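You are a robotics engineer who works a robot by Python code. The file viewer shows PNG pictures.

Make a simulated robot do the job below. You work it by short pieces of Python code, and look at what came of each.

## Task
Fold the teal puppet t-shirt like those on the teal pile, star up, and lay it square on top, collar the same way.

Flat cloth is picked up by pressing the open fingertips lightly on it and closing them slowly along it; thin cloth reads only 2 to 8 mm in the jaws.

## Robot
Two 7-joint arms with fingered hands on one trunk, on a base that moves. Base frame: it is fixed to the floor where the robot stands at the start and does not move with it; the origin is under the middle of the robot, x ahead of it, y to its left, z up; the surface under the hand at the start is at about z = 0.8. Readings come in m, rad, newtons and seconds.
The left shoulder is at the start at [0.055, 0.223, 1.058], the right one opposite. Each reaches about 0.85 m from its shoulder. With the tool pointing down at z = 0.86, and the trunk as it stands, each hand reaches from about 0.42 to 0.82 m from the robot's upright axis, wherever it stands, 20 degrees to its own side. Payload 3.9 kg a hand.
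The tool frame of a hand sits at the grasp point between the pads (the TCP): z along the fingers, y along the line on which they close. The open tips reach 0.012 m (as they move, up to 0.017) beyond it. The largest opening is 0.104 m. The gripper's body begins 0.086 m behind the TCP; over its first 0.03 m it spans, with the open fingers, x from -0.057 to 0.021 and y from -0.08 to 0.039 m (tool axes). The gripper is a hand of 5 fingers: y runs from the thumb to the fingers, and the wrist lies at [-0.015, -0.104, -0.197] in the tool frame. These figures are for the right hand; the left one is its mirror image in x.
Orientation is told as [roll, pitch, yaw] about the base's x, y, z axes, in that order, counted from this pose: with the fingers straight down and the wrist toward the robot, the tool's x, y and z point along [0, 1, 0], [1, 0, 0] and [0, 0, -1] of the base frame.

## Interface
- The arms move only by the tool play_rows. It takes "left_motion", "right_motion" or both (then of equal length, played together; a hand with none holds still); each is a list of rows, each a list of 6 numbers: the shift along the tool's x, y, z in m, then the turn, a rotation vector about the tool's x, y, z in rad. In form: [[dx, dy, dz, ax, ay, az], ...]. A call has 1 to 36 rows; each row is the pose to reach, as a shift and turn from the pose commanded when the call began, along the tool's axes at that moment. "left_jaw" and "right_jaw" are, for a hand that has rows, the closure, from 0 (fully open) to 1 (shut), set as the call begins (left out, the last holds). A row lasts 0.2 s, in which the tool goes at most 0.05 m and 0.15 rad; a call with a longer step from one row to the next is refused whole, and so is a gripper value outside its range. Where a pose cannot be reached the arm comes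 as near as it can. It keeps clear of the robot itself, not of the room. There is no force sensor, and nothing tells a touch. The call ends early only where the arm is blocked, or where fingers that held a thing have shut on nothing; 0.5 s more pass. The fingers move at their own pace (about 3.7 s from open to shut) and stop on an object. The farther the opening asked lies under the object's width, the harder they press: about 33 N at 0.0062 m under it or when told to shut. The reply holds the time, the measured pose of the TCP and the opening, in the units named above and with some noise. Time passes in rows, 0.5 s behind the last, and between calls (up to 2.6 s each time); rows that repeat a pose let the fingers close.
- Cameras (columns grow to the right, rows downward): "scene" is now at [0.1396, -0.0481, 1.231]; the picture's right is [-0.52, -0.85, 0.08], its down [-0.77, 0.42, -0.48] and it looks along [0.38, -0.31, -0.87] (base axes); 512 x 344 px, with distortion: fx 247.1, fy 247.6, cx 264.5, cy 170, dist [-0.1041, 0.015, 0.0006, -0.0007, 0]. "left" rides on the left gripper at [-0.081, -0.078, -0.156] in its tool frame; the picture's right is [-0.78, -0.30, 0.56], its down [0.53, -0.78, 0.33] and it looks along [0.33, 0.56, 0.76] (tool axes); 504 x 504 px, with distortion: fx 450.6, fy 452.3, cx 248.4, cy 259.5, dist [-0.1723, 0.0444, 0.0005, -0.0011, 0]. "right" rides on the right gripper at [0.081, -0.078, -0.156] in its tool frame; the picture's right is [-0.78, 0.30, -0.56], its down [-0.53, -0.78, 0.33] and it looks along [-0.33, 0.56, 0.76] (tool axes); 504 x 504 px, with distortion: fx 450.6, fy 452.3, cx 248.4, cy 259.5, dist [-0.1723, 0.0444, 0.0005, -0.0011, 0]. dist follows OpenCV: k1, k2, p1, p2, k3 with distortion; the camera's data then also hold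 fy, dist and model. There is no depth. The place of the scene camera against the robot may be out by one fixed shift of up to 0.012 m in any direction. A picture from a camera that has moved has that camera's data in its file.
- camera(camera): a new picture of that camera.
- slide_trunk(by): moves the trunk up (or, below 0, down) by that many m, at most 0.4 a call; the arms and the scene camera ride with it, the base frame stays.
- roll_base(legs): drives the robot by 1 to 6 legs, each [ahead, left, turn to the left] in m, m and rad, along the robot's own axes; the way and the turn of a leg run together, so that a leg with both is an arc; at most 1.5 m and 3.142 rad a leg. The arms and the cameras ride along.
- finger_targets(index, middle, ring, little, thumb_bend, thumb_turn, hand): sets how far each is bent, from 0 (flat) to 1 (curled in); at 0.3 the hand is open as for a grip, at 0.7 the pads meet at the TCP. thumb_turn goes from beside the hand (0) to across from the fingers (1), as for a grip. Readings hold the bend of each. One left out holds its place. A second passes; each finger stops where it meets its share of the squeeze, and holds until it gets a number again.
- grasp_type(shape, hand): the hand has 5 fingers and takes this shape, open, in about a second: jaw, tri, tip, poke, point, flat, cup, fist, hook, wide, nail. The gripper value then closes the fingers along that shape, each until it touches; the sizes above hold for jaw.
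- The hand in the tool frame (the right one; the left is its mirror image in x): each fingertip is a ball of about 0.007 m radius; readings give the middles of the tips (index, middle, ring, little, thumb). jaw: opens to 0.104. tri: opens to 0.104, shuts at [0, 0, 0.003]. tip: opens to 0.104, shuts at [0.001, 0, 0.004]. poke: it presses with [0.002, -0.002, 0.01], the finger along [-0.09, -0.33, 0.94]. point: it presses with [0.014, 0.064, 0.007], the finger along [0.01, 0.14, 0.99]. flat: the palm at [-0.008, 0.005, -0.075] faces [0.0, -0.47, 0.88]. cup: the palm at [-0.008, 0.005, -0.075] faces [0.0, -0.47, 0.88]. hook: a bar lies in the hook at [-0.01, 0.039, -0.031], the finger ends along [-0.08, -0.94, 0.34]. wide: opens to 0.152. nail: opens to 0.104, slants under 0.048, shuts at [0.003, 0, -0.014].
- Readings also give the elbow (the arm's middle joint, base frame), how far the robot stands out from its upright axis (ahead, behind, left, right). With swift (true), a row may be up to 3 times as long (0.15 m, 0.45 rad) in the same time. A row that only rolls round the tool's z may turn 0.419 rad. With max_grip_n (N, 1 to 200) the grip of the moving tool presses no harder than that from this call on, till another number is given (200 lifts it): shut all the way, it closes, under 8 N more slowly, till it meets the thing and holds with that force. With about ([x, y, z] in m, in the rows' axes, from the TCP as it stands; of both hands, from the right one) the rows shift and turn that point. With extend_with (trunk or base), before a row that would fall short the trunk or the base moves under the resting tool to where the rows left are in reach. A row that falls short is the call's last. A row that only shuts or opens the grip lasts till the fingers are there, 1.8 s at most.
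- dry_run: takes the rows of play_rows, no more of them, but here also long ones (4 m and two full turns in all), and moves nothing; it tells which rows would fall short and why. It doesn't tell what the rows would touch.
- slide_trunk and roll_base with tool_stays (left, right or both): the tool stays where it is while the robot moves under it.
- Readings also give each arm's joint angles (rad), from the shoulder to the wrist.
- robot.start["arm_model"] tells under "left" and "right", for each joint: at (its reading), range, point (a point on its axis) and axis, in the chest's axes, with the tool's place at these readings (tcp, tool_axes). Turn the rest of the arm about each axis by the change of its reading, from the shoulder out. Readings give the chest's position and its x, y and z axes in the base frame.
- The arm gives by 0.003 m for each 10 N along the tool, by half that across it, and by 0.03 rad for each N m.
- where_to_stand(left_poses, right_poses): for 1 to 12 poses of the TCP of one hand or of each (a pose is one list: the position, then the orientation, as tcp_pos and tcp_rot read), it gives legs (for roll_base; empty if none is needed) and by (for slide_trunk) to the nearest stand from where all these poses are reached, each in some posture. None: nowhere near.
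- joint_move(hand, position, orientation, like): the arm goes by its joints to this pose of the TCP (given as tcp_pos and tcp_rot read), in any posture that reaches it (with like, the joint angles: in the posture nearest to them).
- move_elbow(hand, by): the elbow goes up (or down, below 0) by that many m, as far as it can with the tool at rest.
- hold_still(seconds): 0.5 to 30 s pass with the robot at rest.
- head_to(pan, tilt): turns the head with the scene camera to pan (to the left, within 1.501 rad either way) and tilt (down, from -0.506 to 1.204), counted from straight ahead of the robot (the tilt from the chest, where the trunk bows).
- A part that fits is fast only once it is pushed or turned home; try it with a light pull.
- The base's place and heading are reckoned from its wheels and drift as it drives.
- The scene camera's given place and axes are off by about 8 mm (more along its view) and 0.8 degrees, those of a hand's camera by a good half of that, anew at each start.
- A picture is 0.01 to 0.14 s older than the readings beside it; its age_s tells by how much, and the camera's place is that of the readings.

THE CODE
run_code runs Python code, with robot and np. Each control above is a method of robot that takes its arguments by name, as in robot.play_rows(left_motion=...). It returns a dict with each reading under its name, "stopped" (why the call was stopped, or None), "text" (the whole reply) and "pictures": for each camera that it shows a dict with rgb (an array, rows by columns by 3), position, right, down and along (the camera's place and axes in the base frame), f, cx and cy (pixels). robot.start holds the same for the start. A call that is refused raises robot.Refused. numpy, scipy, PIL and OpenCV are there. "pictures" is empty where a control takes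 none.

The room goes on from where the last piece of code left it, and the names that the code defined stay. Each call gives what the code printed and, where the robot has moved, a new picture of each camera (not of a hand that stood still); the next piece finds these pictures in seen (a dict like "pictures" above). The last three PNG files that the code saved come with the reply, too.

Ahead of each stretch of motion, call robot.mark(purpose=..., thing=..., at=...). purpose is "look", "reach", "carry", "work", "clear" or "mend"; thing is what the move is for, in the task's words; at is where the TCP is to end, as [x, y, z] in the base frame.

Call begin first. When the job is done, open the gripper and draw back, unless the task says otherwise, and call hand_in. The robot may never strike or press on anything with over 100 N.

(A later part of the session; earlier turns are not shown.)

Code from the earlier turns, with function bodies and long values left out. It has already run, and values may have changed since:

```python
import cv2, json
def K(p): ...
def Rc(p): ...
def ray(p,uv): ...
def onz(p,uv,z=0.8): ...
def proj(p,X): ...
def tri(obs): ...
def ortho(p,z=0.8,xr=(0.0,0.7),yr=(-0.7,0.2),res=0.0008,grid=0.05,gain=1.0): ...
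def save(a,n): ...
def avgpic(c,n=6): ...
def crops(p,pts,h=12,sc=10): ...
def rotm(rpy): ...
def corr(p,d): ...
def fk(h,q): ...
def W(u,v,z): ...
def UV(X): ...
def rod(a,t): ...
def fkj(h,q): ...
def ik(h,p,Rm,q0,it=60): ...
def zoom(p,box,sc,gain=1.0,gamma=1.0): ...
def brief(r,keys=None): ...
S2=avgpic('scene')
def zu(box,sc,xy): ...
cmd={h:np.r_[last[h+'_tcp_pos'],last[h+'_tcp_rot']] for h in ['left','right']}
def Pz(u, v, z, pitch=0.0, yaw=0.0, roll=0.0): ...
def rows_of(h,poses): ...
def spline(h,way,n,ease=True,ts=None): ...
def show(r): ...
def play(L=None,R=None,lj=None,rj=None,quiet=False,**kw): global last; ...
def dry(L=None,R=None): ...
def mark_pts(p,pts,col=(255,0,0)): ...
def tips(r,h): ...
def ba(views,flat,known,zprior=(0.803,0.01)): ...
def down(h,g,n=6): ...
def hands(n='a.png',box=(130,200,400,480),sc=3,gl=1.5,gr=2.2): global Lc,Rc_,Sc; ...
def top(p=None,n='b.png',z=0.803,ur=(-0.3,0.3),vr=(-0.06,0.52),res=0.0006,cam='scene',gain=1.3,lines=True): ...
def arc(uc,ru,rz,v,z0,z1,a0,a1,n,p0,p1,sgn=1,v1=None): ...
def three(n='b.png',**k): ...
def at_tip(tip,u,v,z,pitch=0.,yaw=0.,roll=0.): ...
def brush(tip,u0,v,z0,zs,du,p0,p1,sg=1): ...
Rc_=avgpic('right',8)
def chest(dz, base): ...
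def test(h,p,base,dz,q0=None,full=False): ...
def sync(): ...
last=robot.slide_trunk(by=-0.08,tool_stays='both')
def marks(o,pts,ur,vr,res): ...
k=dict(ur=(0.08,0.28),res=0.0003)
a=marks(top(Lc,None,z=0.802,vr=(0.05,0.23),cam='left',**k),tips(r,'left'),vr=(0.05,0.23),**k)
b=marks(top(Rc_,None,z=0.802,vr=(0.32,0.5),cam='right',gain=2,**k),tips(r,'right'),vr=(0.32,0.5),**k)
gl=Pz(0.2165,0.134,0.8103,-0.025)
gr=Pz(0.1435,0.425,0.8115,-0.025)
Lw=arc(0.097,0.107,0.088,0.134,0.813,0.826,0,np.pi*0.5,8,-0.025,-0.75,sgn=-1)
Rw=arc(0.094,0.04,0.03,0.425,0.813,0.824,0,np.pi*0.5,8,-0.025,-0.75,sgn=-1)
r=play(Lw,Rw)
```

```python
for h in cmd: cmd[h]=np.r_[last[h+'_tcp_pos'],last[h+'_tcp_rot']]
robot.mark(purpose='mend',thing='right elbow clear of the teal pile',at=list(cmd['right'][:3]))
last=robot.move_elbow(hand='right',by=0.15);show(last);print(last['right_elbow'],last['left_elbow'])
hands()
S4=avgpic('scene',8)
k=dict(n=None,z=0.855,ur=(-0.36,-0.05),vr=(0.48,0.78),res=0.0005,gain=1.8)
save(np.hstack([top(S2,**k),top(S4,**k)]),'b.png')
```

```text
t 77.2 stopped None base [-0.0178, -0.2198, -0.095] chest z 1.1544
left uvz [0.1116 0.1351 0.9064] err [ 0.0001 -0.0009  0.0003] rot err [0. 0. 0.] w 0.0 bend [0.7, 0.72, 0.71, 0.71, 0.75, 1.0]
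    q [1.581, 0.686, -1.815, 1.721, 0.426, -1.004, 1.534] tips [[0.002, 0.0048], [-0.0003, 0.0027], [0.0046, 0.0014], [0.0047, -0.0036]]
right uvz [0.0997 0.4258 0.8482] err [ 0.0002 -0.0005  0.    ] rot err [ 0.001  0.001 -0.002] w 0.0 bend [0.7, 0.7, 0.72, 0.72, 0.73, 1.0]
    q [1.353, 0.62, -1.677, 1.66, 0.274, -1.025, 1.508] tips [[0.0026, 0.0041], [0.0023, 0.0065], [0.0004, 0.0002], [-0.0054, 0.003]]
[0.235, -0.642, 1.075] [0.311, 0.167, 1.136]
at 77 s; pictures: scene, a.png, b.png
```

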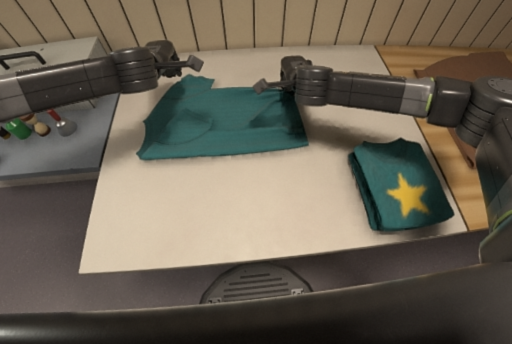

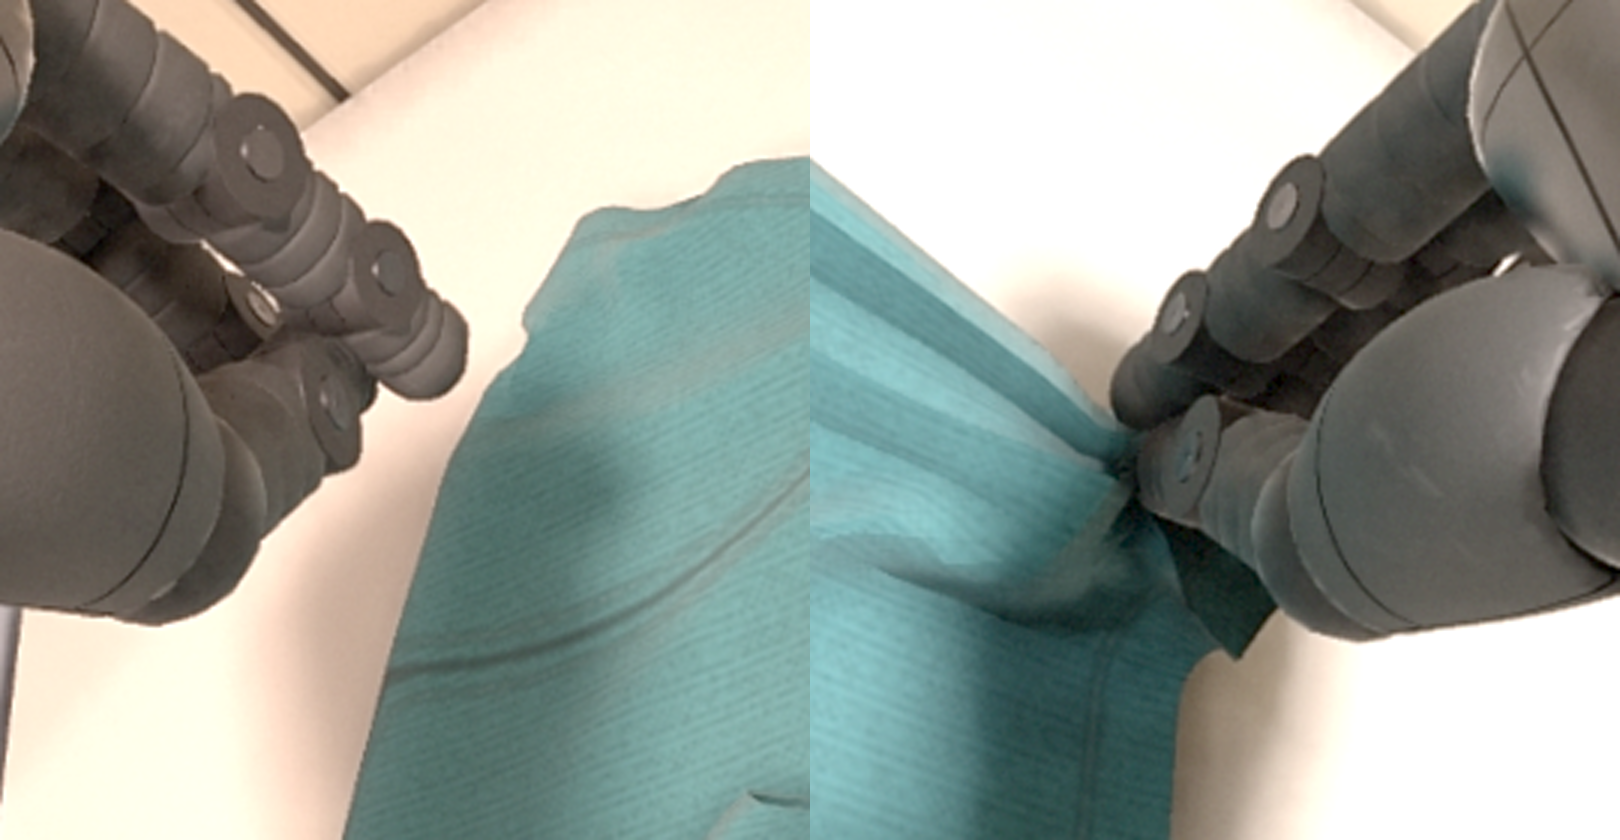

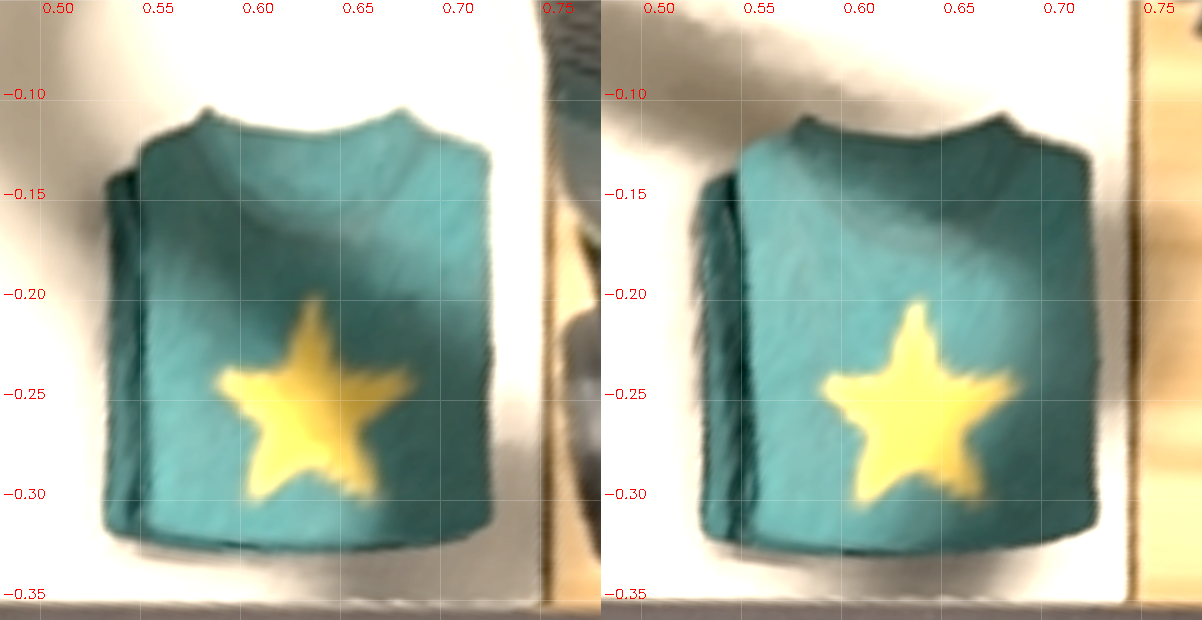

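```python
gl=Pz(0.203,0.147,0.838,-0.025)
robot.mark(purpose='mend',thing='far sleeve of the teal t-shirt, slipped from the pinch',at=list(gl[:3]))
Lw=spline('left',[Pz(0.18,0.144,0.875,-0.12),gl],9)
r=play(Lw,[cmd['right'].copy()]*9,lj=0.6,max_grip_n=9)
print(r['left_fingertips'],r['right_fingertips'],r['right_elbow'])
hands()
k=dict(ur=(0.06,0.28),res=0.0003)
a=marks(top(Lc,None,z=0.804,vr=(0.05,0.25),cam='left',**k),tips(r,'left'),vr=(0.05,0.25),**k)
save(a,'b.png')
```

```text
t 80.4 stopped None base [-0.0178, -0.2198, -0.095] chest z 1.1556
left uvz [0.204  0.1471 0.8387] err [ 0.001  -0.0002  0.0007] rot err [-0.    -0.001 -0.001] w 0.0428 bend [0.54, 0.54, 0.54, 0.54, 0.53, 1.0]
    q [1.503, 0.288, -1.777, 0.827, 1.159, -0.777, 0.813] tips [[0.0283, 0.0041], [0.0276, 0.0043], [0.0282, 0.0003], [-0.0295, 0.0026]]
right uvz [0.0997 0.425  0.8478] err [ 0.0002  0.0003 -0.0004] rot err [ 0.001  0.001 -0.002] w 0.0 bend [0.7, 0.7, 0.72, 0.72, 0.7, 1.0]
    q [1.347, 0.616, -1.676, 1.658, 0.271, -1.026, 1.508] tips [[0.0026, 0.0041], [0.0035, 0.0062], [0.0004, 0.0001], [-0.0072, 0.0031]]
[[-0.006, 0.0283, 0.0041], [0.0112, 0.0276, 0.0043], [0.0279, 0.0282, 0.0003], [0.0427, 0.0299, -0.0122], [0.0001, -0.0295, 0.0026]] [[0.0073, 0.0026, 0.0041], [-0.0119, 0.0035, 0.0062], [-0.0279, 0.0004, 0.0001], [-0.0418, 0.0019, -0.0118], [-0.0028, -0.0072, 0.0031]] [0.235, -0.642, 1.076]
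at 81 s; pictures: scene, left, a.png, b.png
```

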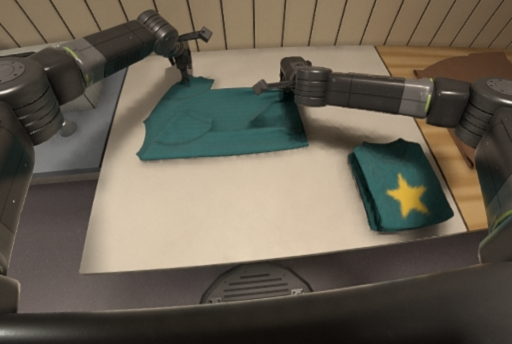

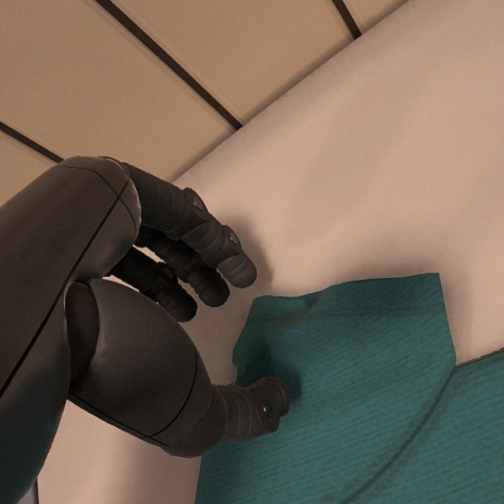

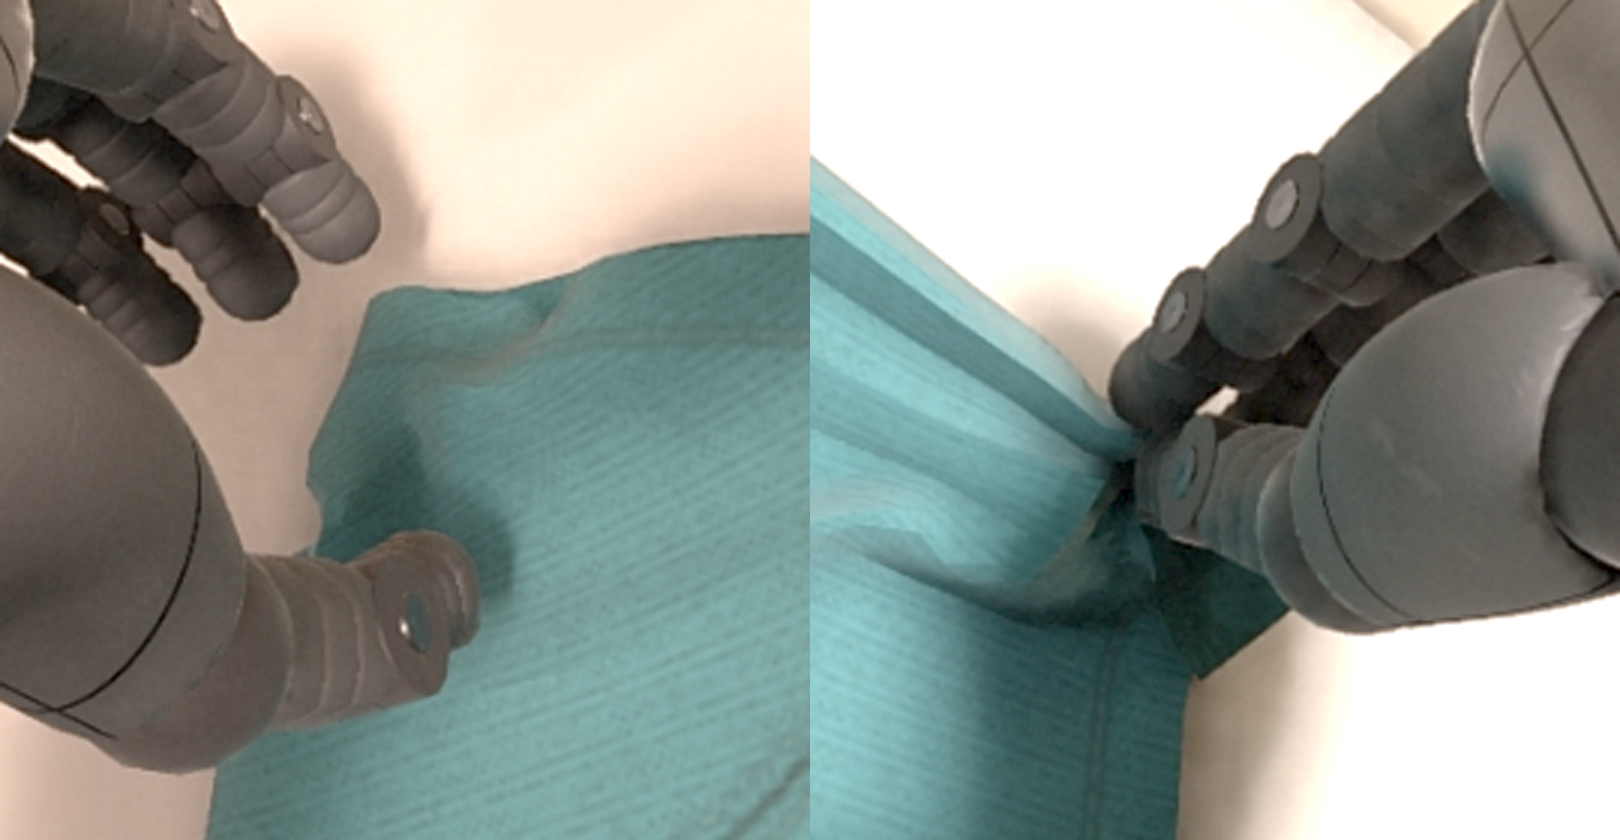

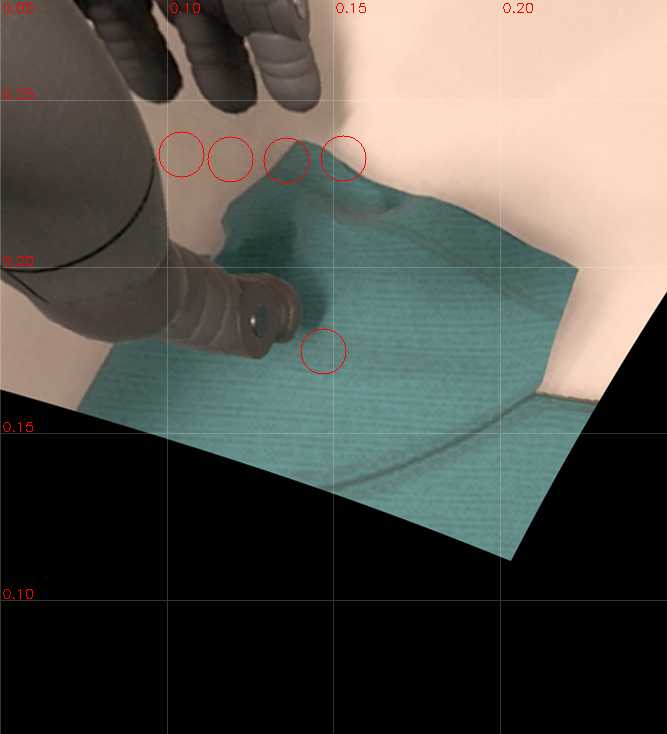

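```python
gl=Pz(0.195,0.149,0.8103,-0.025)
r=play(down('left',gl,5))
Lw=[Pz(0.195-0.018*min(1,(i+1)/6.5),0.149,0.8103,-0.025) for i in range(9)]
r=play(Lw,None,lj=1,max_grip_n=9)
print(r['left_fingertips'])
hands()
```

```text
t 82.0 stopped None base [-0.0178, -0.2198, -0.095] chest z 1.1552
left uvz [0.1962 0.1492 0.8137] err [ 0.0012 -0.0003  0.0034] rot err [-0.002 -0.003 -0.001] w 0.0429 bend [0.54, 0.54, 0.54, 0.54, 0.53, 1.0]
    q [1.477, 0.284, -1.824, 0.838, 1.136, -0.735, 0.871] tips [[0.0283, 0.0041], [0.0276, 0.0043], [0.0282, 0.0003], [-0.0276, 0.0037]]
right uvz [0.0995 0.4252 0.848 ] err [ 0.      0.0001 -0.0002] rot err [ 0.001  0.001 -0.002] w 0.0 bend [0.7, 0.7, 0.72, 0.72, 0.7, 1.0]
    q [1.347, 0.616, -1.676, 1.656, 0.272, -1.025, 1.506] tips [[0.0026, 0.0041], [0.0035, 0.0062], [0.0004, 0.0001], [-0.0072, 0.0031]]
t 84.3 stopped None base [-0.0178, -0.2198, -0.095] chest z 1.1552
left uvz [0.178  0.1498 0.8142] err [ 0.001  -0.0008  0.0039] rot err [-0.002 -0.003  0.001] w 0.0 bend [0.7, 0.71, 0.72, 0.72, 0.7, 1.0]
    q [1.492, 0.347, -1.84, 0.984, 1.058, -0.763, 0.986] tips [[0.0055, 0.004], [0.004, 0.0041], [-0.0001, -0.0002], [-0.0103, 0.0037]]
right uvz [0.0995 0.4252 0.8479] err [ 0.      0.0001 -0.0003] rot err [ 0.001  0.001 -0.002] w 0.0 bend [0.7, 0.7, 0.72, 0.72, 0.7, 1.0]
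    q [1.347, 0.616, -1.676, 1.656, 0.272, -1.025, 1.506] tips [[0.0026, 0.0041], [0.0035, 0.0062], [0.0004, 0.0001], [-0.0072, 0.0031]]
[[-0.0075, 0.0055, 0.004], [0.0109, 0.004, 0.0041], [0.0276, -0.0001, -0.0002], [0.0417, 0.0011, -0.0119], [0.0002, -0.0103, 0.0037]]
at 85 s; pictures: scene, left, a.png
```

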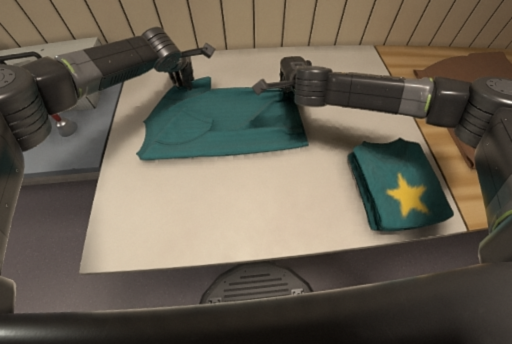

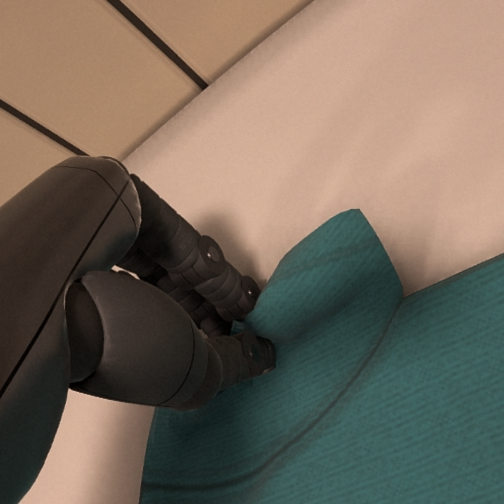

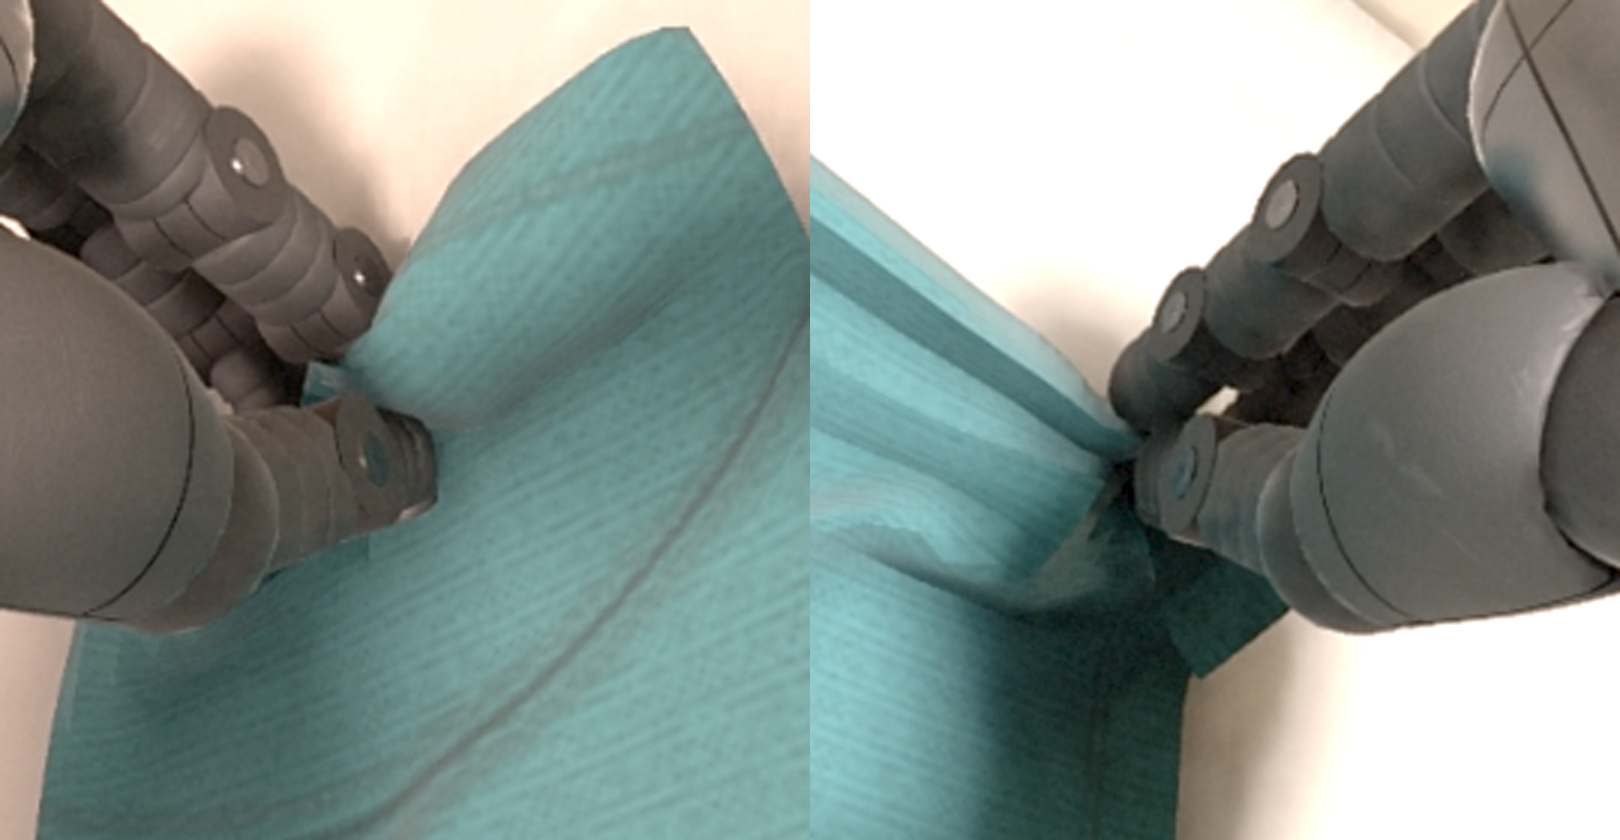

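```python
Lw=arc(0.1,0.078,0.068,0.149,0.813,0.828,0,np.pi*0.5,7,-0.025,-0.7,sgn=-1,v1=0.137)
robot.mark(purpose='work',thing='fold the far side of the teal t-shirt over',at=list(W(0.025,0.14,0.83)))
r=play(Lw,None)
print(r['left_fingertips'],r['left_elbow'],r['right_elbow'])
hands();top(ur=(-0.12,0.28));
```

```text
t 86.6 stopped None base [-0.0178, -0.2198, -0.095] chest z 1.1551
left uvz [0.1008 0.1425 0.8886] err [0.0008 0.0004 0.0001] rot err [ 0.002  -0.0005  0.003 ] w 0.0 bend [0.68, 0.71, 0.72, 0.72, 0.7, 1.0]
    q [1.569, 0.668, -1.862, 1.742, 0.372, -1.025, 1.613] tips [[0.0047, 0.005], [0.003, 0.0049], [-0.0001, -0.0002], [-0.0088, 0.0038]]
right uvz [0.1004 0.4251 0.8478] err [ 0.0009  0.0001 -0.0004] rot err [0.002 0.    0.   ] w 0.0 bend [0.7, 0.7, 0.72, 0.72, 0.7, 1.0]
    q [1.349, 0.616, -1.676, 1.655, 0.272, -1.023, 1.504] tips [[0.0026, 0.0041], [0.0035, 0.0062], [0.0002, 0.0], [-0.0072, 0.0031]]
[[-0.0074, 0.0047, 0.005], [0.0119, 0.003, 0.0049], [0.0276, -0.0001, -0.0002], [0.0417, 0.0011, -0.0119], [0.0001, -0.0088, 0.0038]] [0.313, 0.162, 1.133] [0.236, -0.641, 1.075]
at 87 s; pictures: scene, left, a.png, b.png
```

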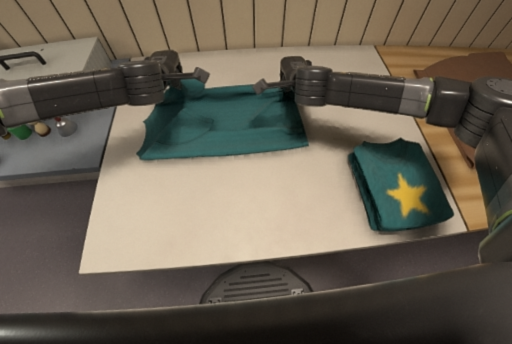

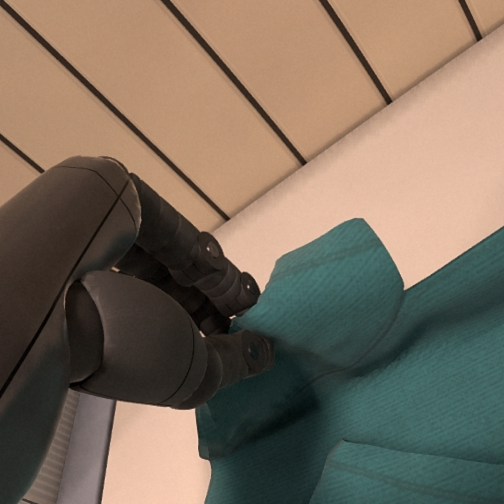

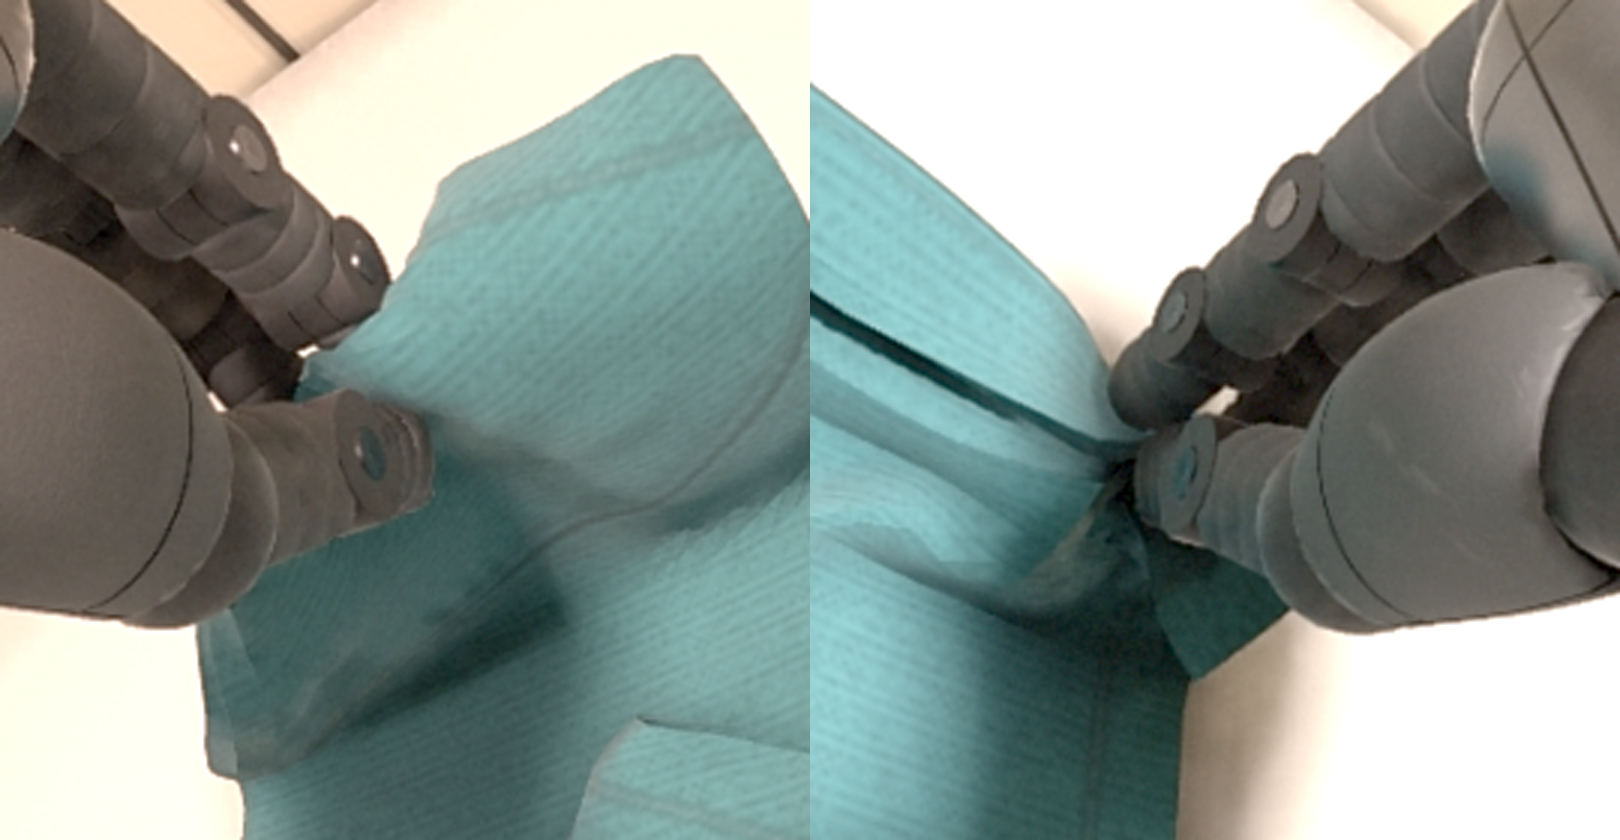

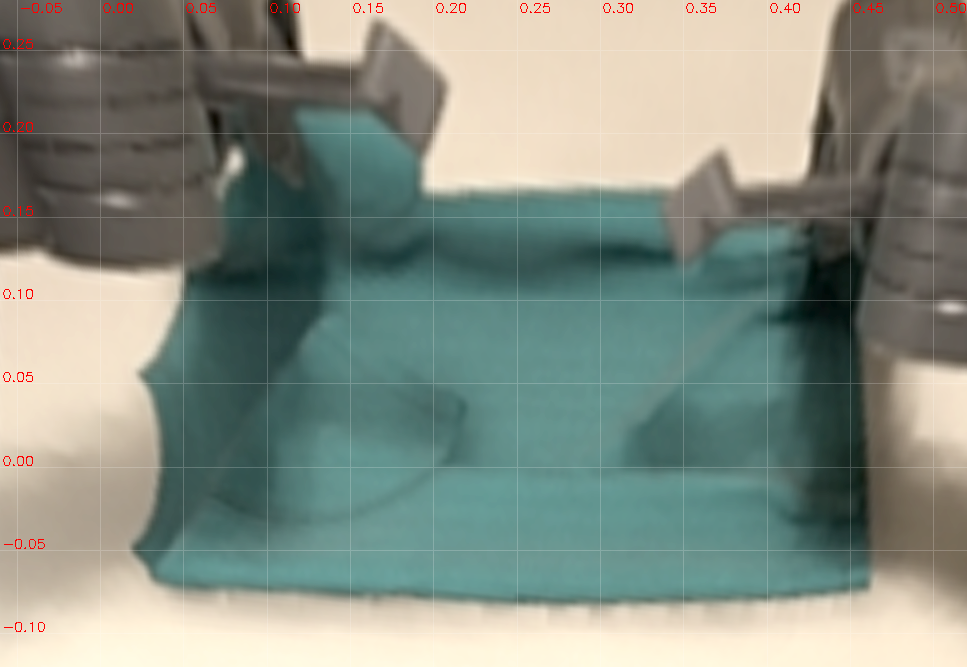

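```python
Lw=spline('left',[Pz(0.065,0.140,0.878,-0.48),Pz(0.036,0.139,0.852,-0.56),Pz(0.028,0.139,0.836,-0.6)],8)
Rw=spline('right',[Pz(0.075,0.426,0.848,-0.46),Pz(0.053,0.426,0.838,-0.56),Pz(0.046,0.426,0.829,-0.6)],8)
r=play(Lw,Rw)
print(r['left_elbow'],r['right_elbow'])
hands();top(ur=(-0.12,0.2),z=0.808,res=0.0005);
```

```text
t 88.7 stopped None base [-0.0178, -0.2198, -0.095] chest z 1.155
left uvz [0.0285 0.139  0.8367] err [ 0.0005 -0.0001  0.0007] rot err [-0.003 -0.     0.004] w 0.0 bend [0.68, 0.71, 0.72, 0.72, 0.7, 1.0]
    q [1.319, 0.744, -1.929, 1.962, -0.229, -1.267, 1.918] tips [[0.0047, 0.005], [0.004, 0.0049], [-0.0001, -0.0002], [-0.0088, 0.0038]]
right uvz [0.0467 0.4251 0.8289] err [ 0.0008  0.0008 -0.0001] rot err [0.    0.001 0.001] w 0.0 bend [0.7, 0.7, 0.72, 0.72, 0.7, 1.0]
    q [1.157, 0.691, -1.709, 1.857, -0.251, -1.183, 1.77] tips [[0.0026, 0.0041], [0.0035, 0.0062], [0.0005, 0.0007], [-0.0072, 0.0031]]
[0.287, 0.184, 1.07] [0.201, -0.659, 1.0309]
at 89 s; pictures: scene, right, left, a.png, b.png
```

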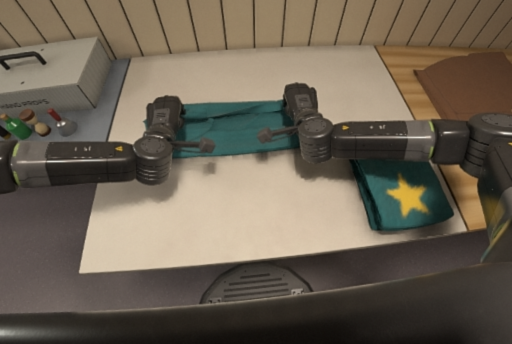

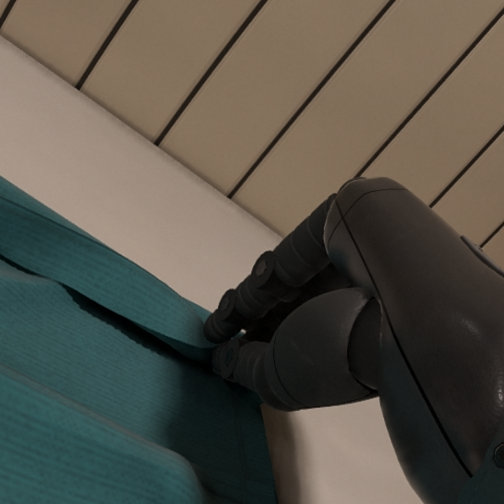

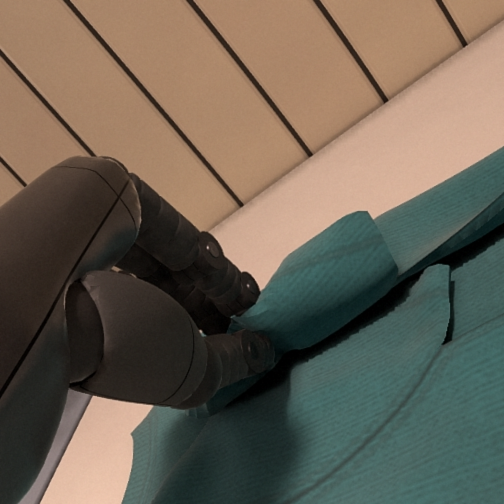

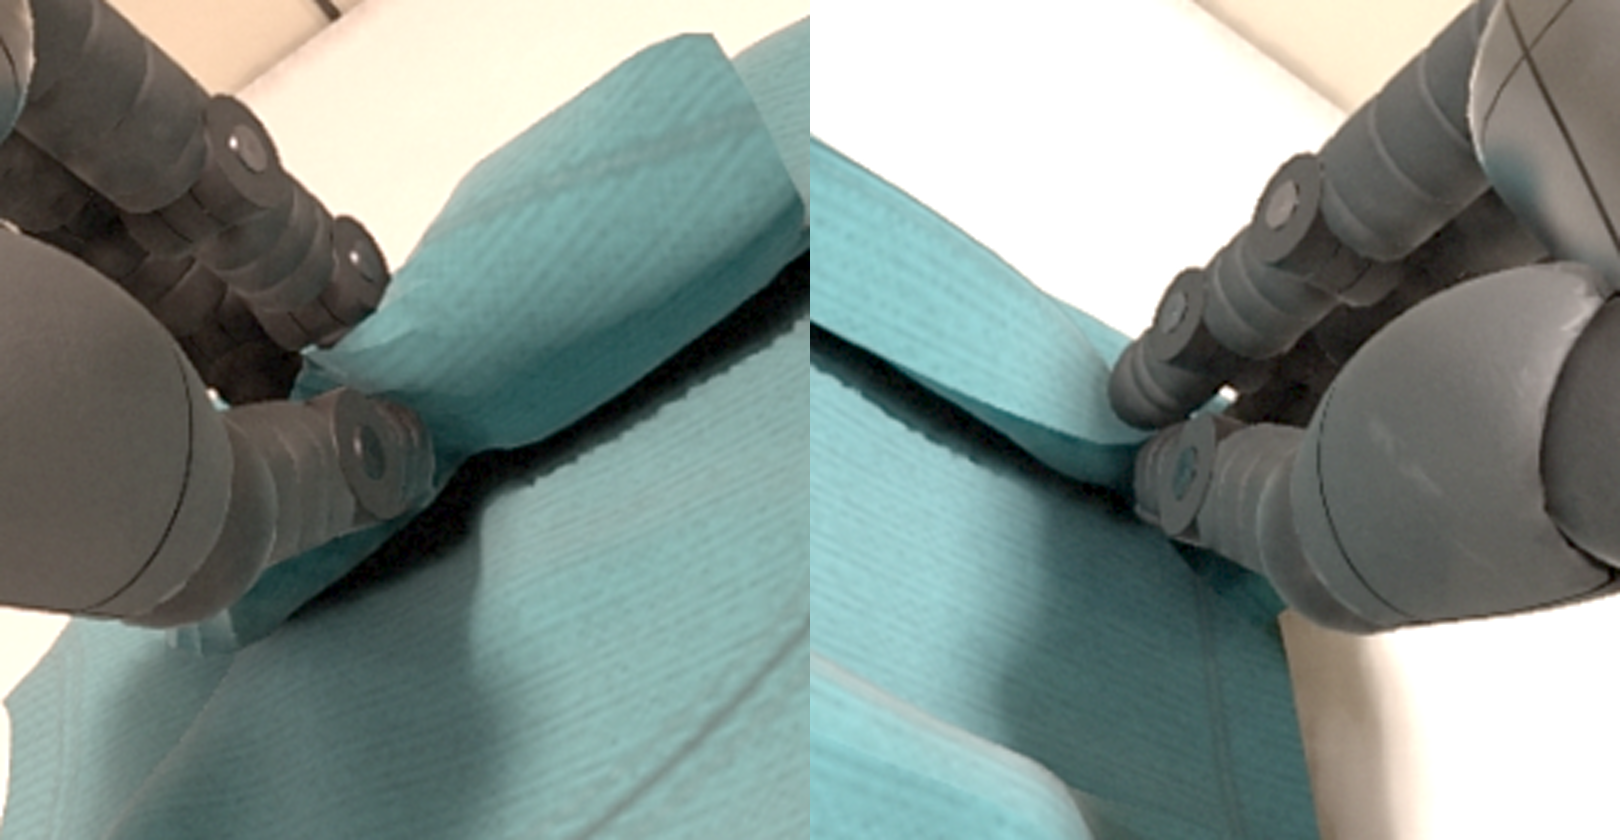

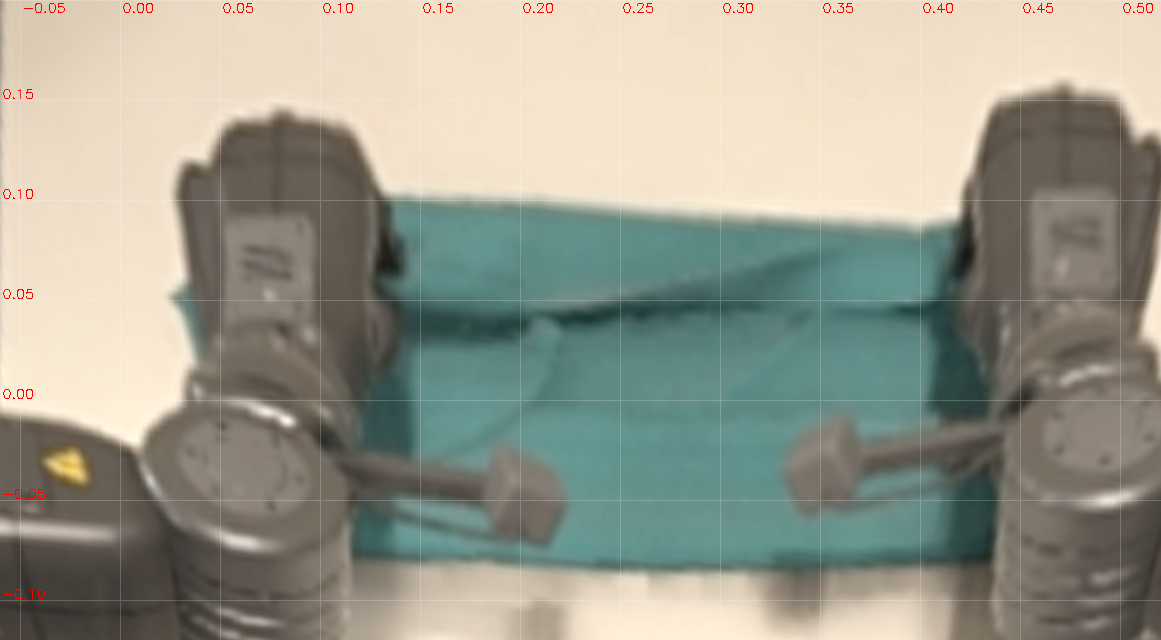

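```python
r=play(spline('left',[Pz(0.018,0.139,0.830,-0.6)],2),spline('right',[Pz(0.045,0.426,0.825,-0.6)],2),quiet=True)
robot.mark(purpose='clear',thing='far side of the teal t-shirt',at=list(W(0.01,0.139,0.835)))
r=play(spline('left',[Pz(0.010,0.139,0.836,-0.35)],5),spline('right',[Pz(0.037,0.426,0.831,-0.35)],5),lj=0.72,rj=0.72)
print(UV(tips(r,'left')),UV(tips(r,'right')))
hands();kw=dict(n=None,z=0.812,ur=(-0.1,0.15),res=0.0005);three()
```

```text
t 91.5 stopped None base [-0.0178, -0.2198, -0.095] chest z 1.1554
left uvz [0.0107 0.1387 0.8369] err [0.0008 0.0003 0.0009] rot err [0.003 0.001 0.001] w 0.0304 bend [0.59, 0.58, 0.59, 0.59, 0.58, 1.0]
    q [1.428, 0.763, -1.901, 2.005, 0.154, -1.197, 1.758] tips [[0.0224, 0.0043], [0.0227, 0.0042], [0.0224, -0.0007], [-0.0234, 0.0027]]
right uvz [0.0376 0.4253 0.8307] err [ 0.0006  0.0006 -0.0003] rot err [ 0.004  0.003 -0.001] w 0.0309 bend [0.59, 0.59, 0.59, 0.59, 0.58, 1.0]
    q [1.274, 0.698, -1.691, 1.869, 0.161, -1.147, 1.595] tips [[0.0214, 0.0036], [0.0208, 0.0038], [0.0214, -0.0003], [-0.0231, 0.0038]]
[[ 0.0333  0.1451  0.8405]
 [ 0.0335  0.127   0.8407]
 [ 0.0315  0.1105  0.8453]
 [ 0.0293  0.0956  0.8571]
 [-0.0103  0.1385  0.8264]] [[0.0589 0.4211 0.8346]
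 [0.0584 0.4361 0.8342]
 [0.0576 0.4537 0.8382]
 [0.0559 0.4691 0.85  ]
 [0.0172 0.4249 0.8193]]
at 92 s; pictures: scene, right, left, a.png, b.png
```

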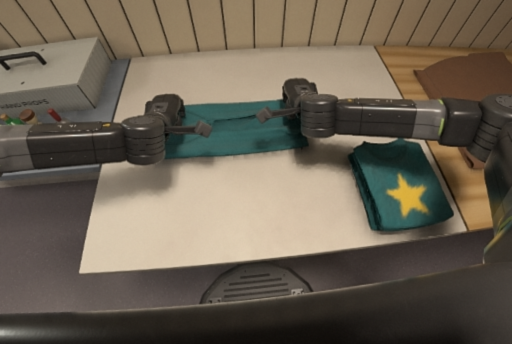

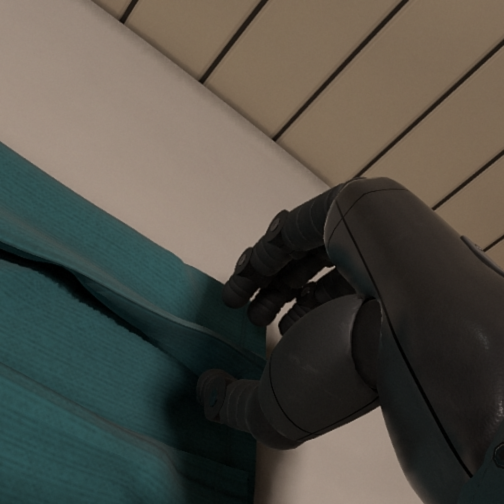

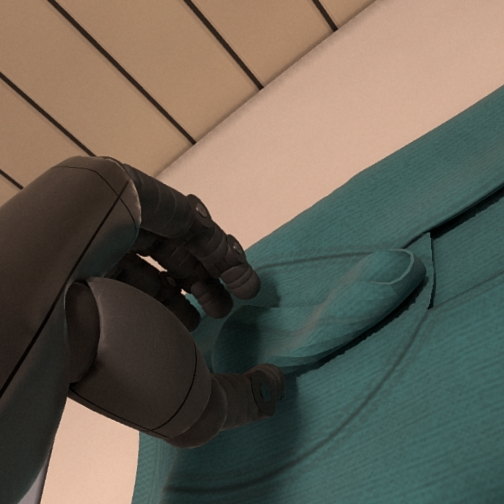

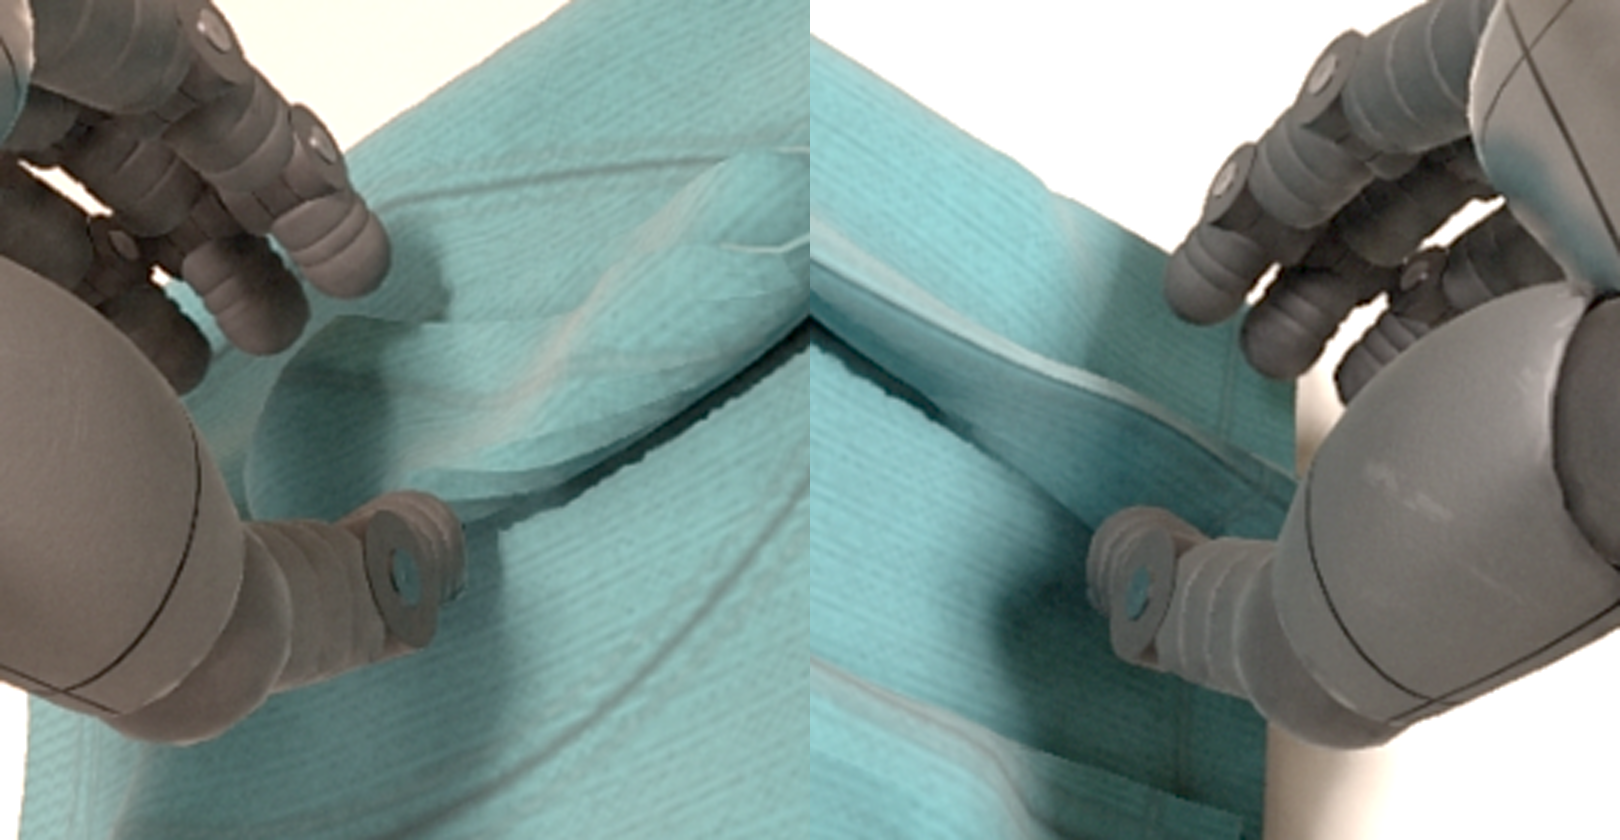

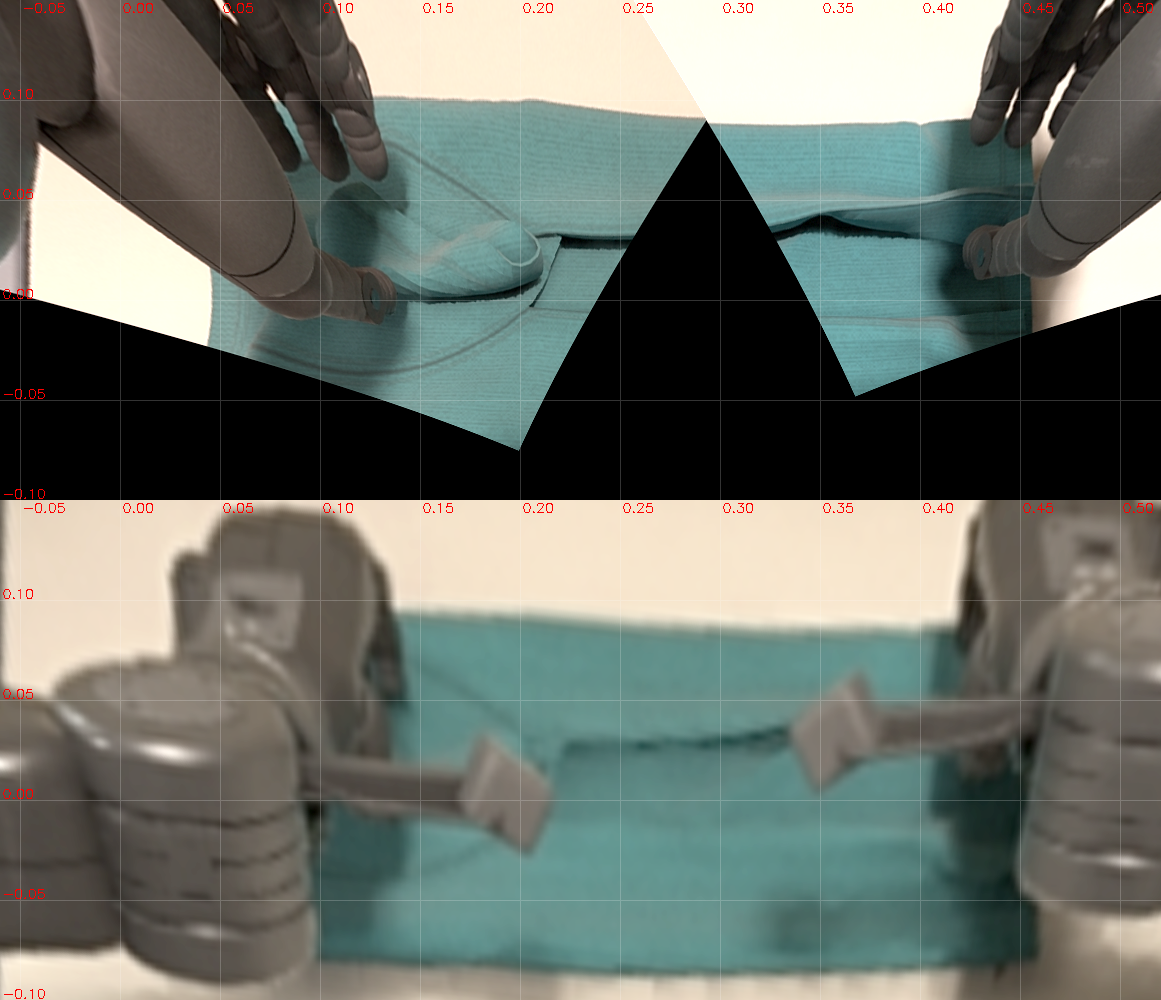

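```python
tl=np.mean(last['left_fingertips'][:2],0);tr=np.mean(last['right_fingertips'][:2],0)
def brush(tip,u00,u0,v,z0,zs,du,p0,p1,sg=1):
    out=[at_tip(tip,u00+(u0-u00)*min(1,1.5*f),v,z0+(zs-z0)*f**1.5,p0+(p1-p0)*f) for f in np.arange(1,6)/5]
    out+=[at_tip(tip,u0+sg*du*f,v,zs,p1) for f in np.arange(1,9)/8]
    out+=[at_tip(tip,u0+sg*(du+a),v,zs+b,p1) for a,b in [(0.005,0.008),(0.01,0.025),(0.012,0.045),(0.012,0.06)]]
    return out
robot.mark(purpose='work',thing='smooth the curled edge of the far fold',at=list(W(-0.08,0.135,0.88)))
r=play(brush(tl,0.0334,0.038,0.134,0.8406,0.8205,0.085,-0.35,0.2,-1),brush(tr,0.0587,0.062,0.4286,0.8344,0.8198,0.036,-0.35,0.2,-1))
print(r['left_elbow'],r['right_elbow'])
hands();kw=dict(n=None,z=0.81,ur=(-0.13,0.13),res=0.0005);three()
```

```text
t 96.3 stopped None base [-0.0178, -0.2198, -0.095] chest z 1.1547
left uvz [-0.0803  0.1369  0.8894] err [-0.0001 -0.0003  0.0003] rot err [ 0.002 -0.003  0.003] w 0.0304 bend [0.59, 0.58, 0.59, 0.59, 0.58, 1.0]
    q [1.716, 0.812, -1.847, 2.105, 1.061, -1.267, 1.422] tips [[0.0224, 0.0043], [0.0227, 0.0042], [0.0224, -0.0007], [-0.0234, 0.0027]]
right uvz [-0.0054  0.4248  0.8878] err [0.0006 0.0005 0.0002] rot err [-0.002 -0.001 -0.003] w 0.031 bend [0.59, 0.59, 0.59, 0.59, 0.58, 1.0]
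    q [1.541, 0.661, -1.616, 1.773, 1.073, -1.302, 1.18] tips [[0.0214, 0.0036], [0.0208, 0.0038], [0.0214, -0.0003], [-0.0231, 0.0038]]
[0.288, 0.201, 1.169] [0.236, -0.654, 1.13]
at 96 s; pictures: scene, right, left, a.png, b.png
```

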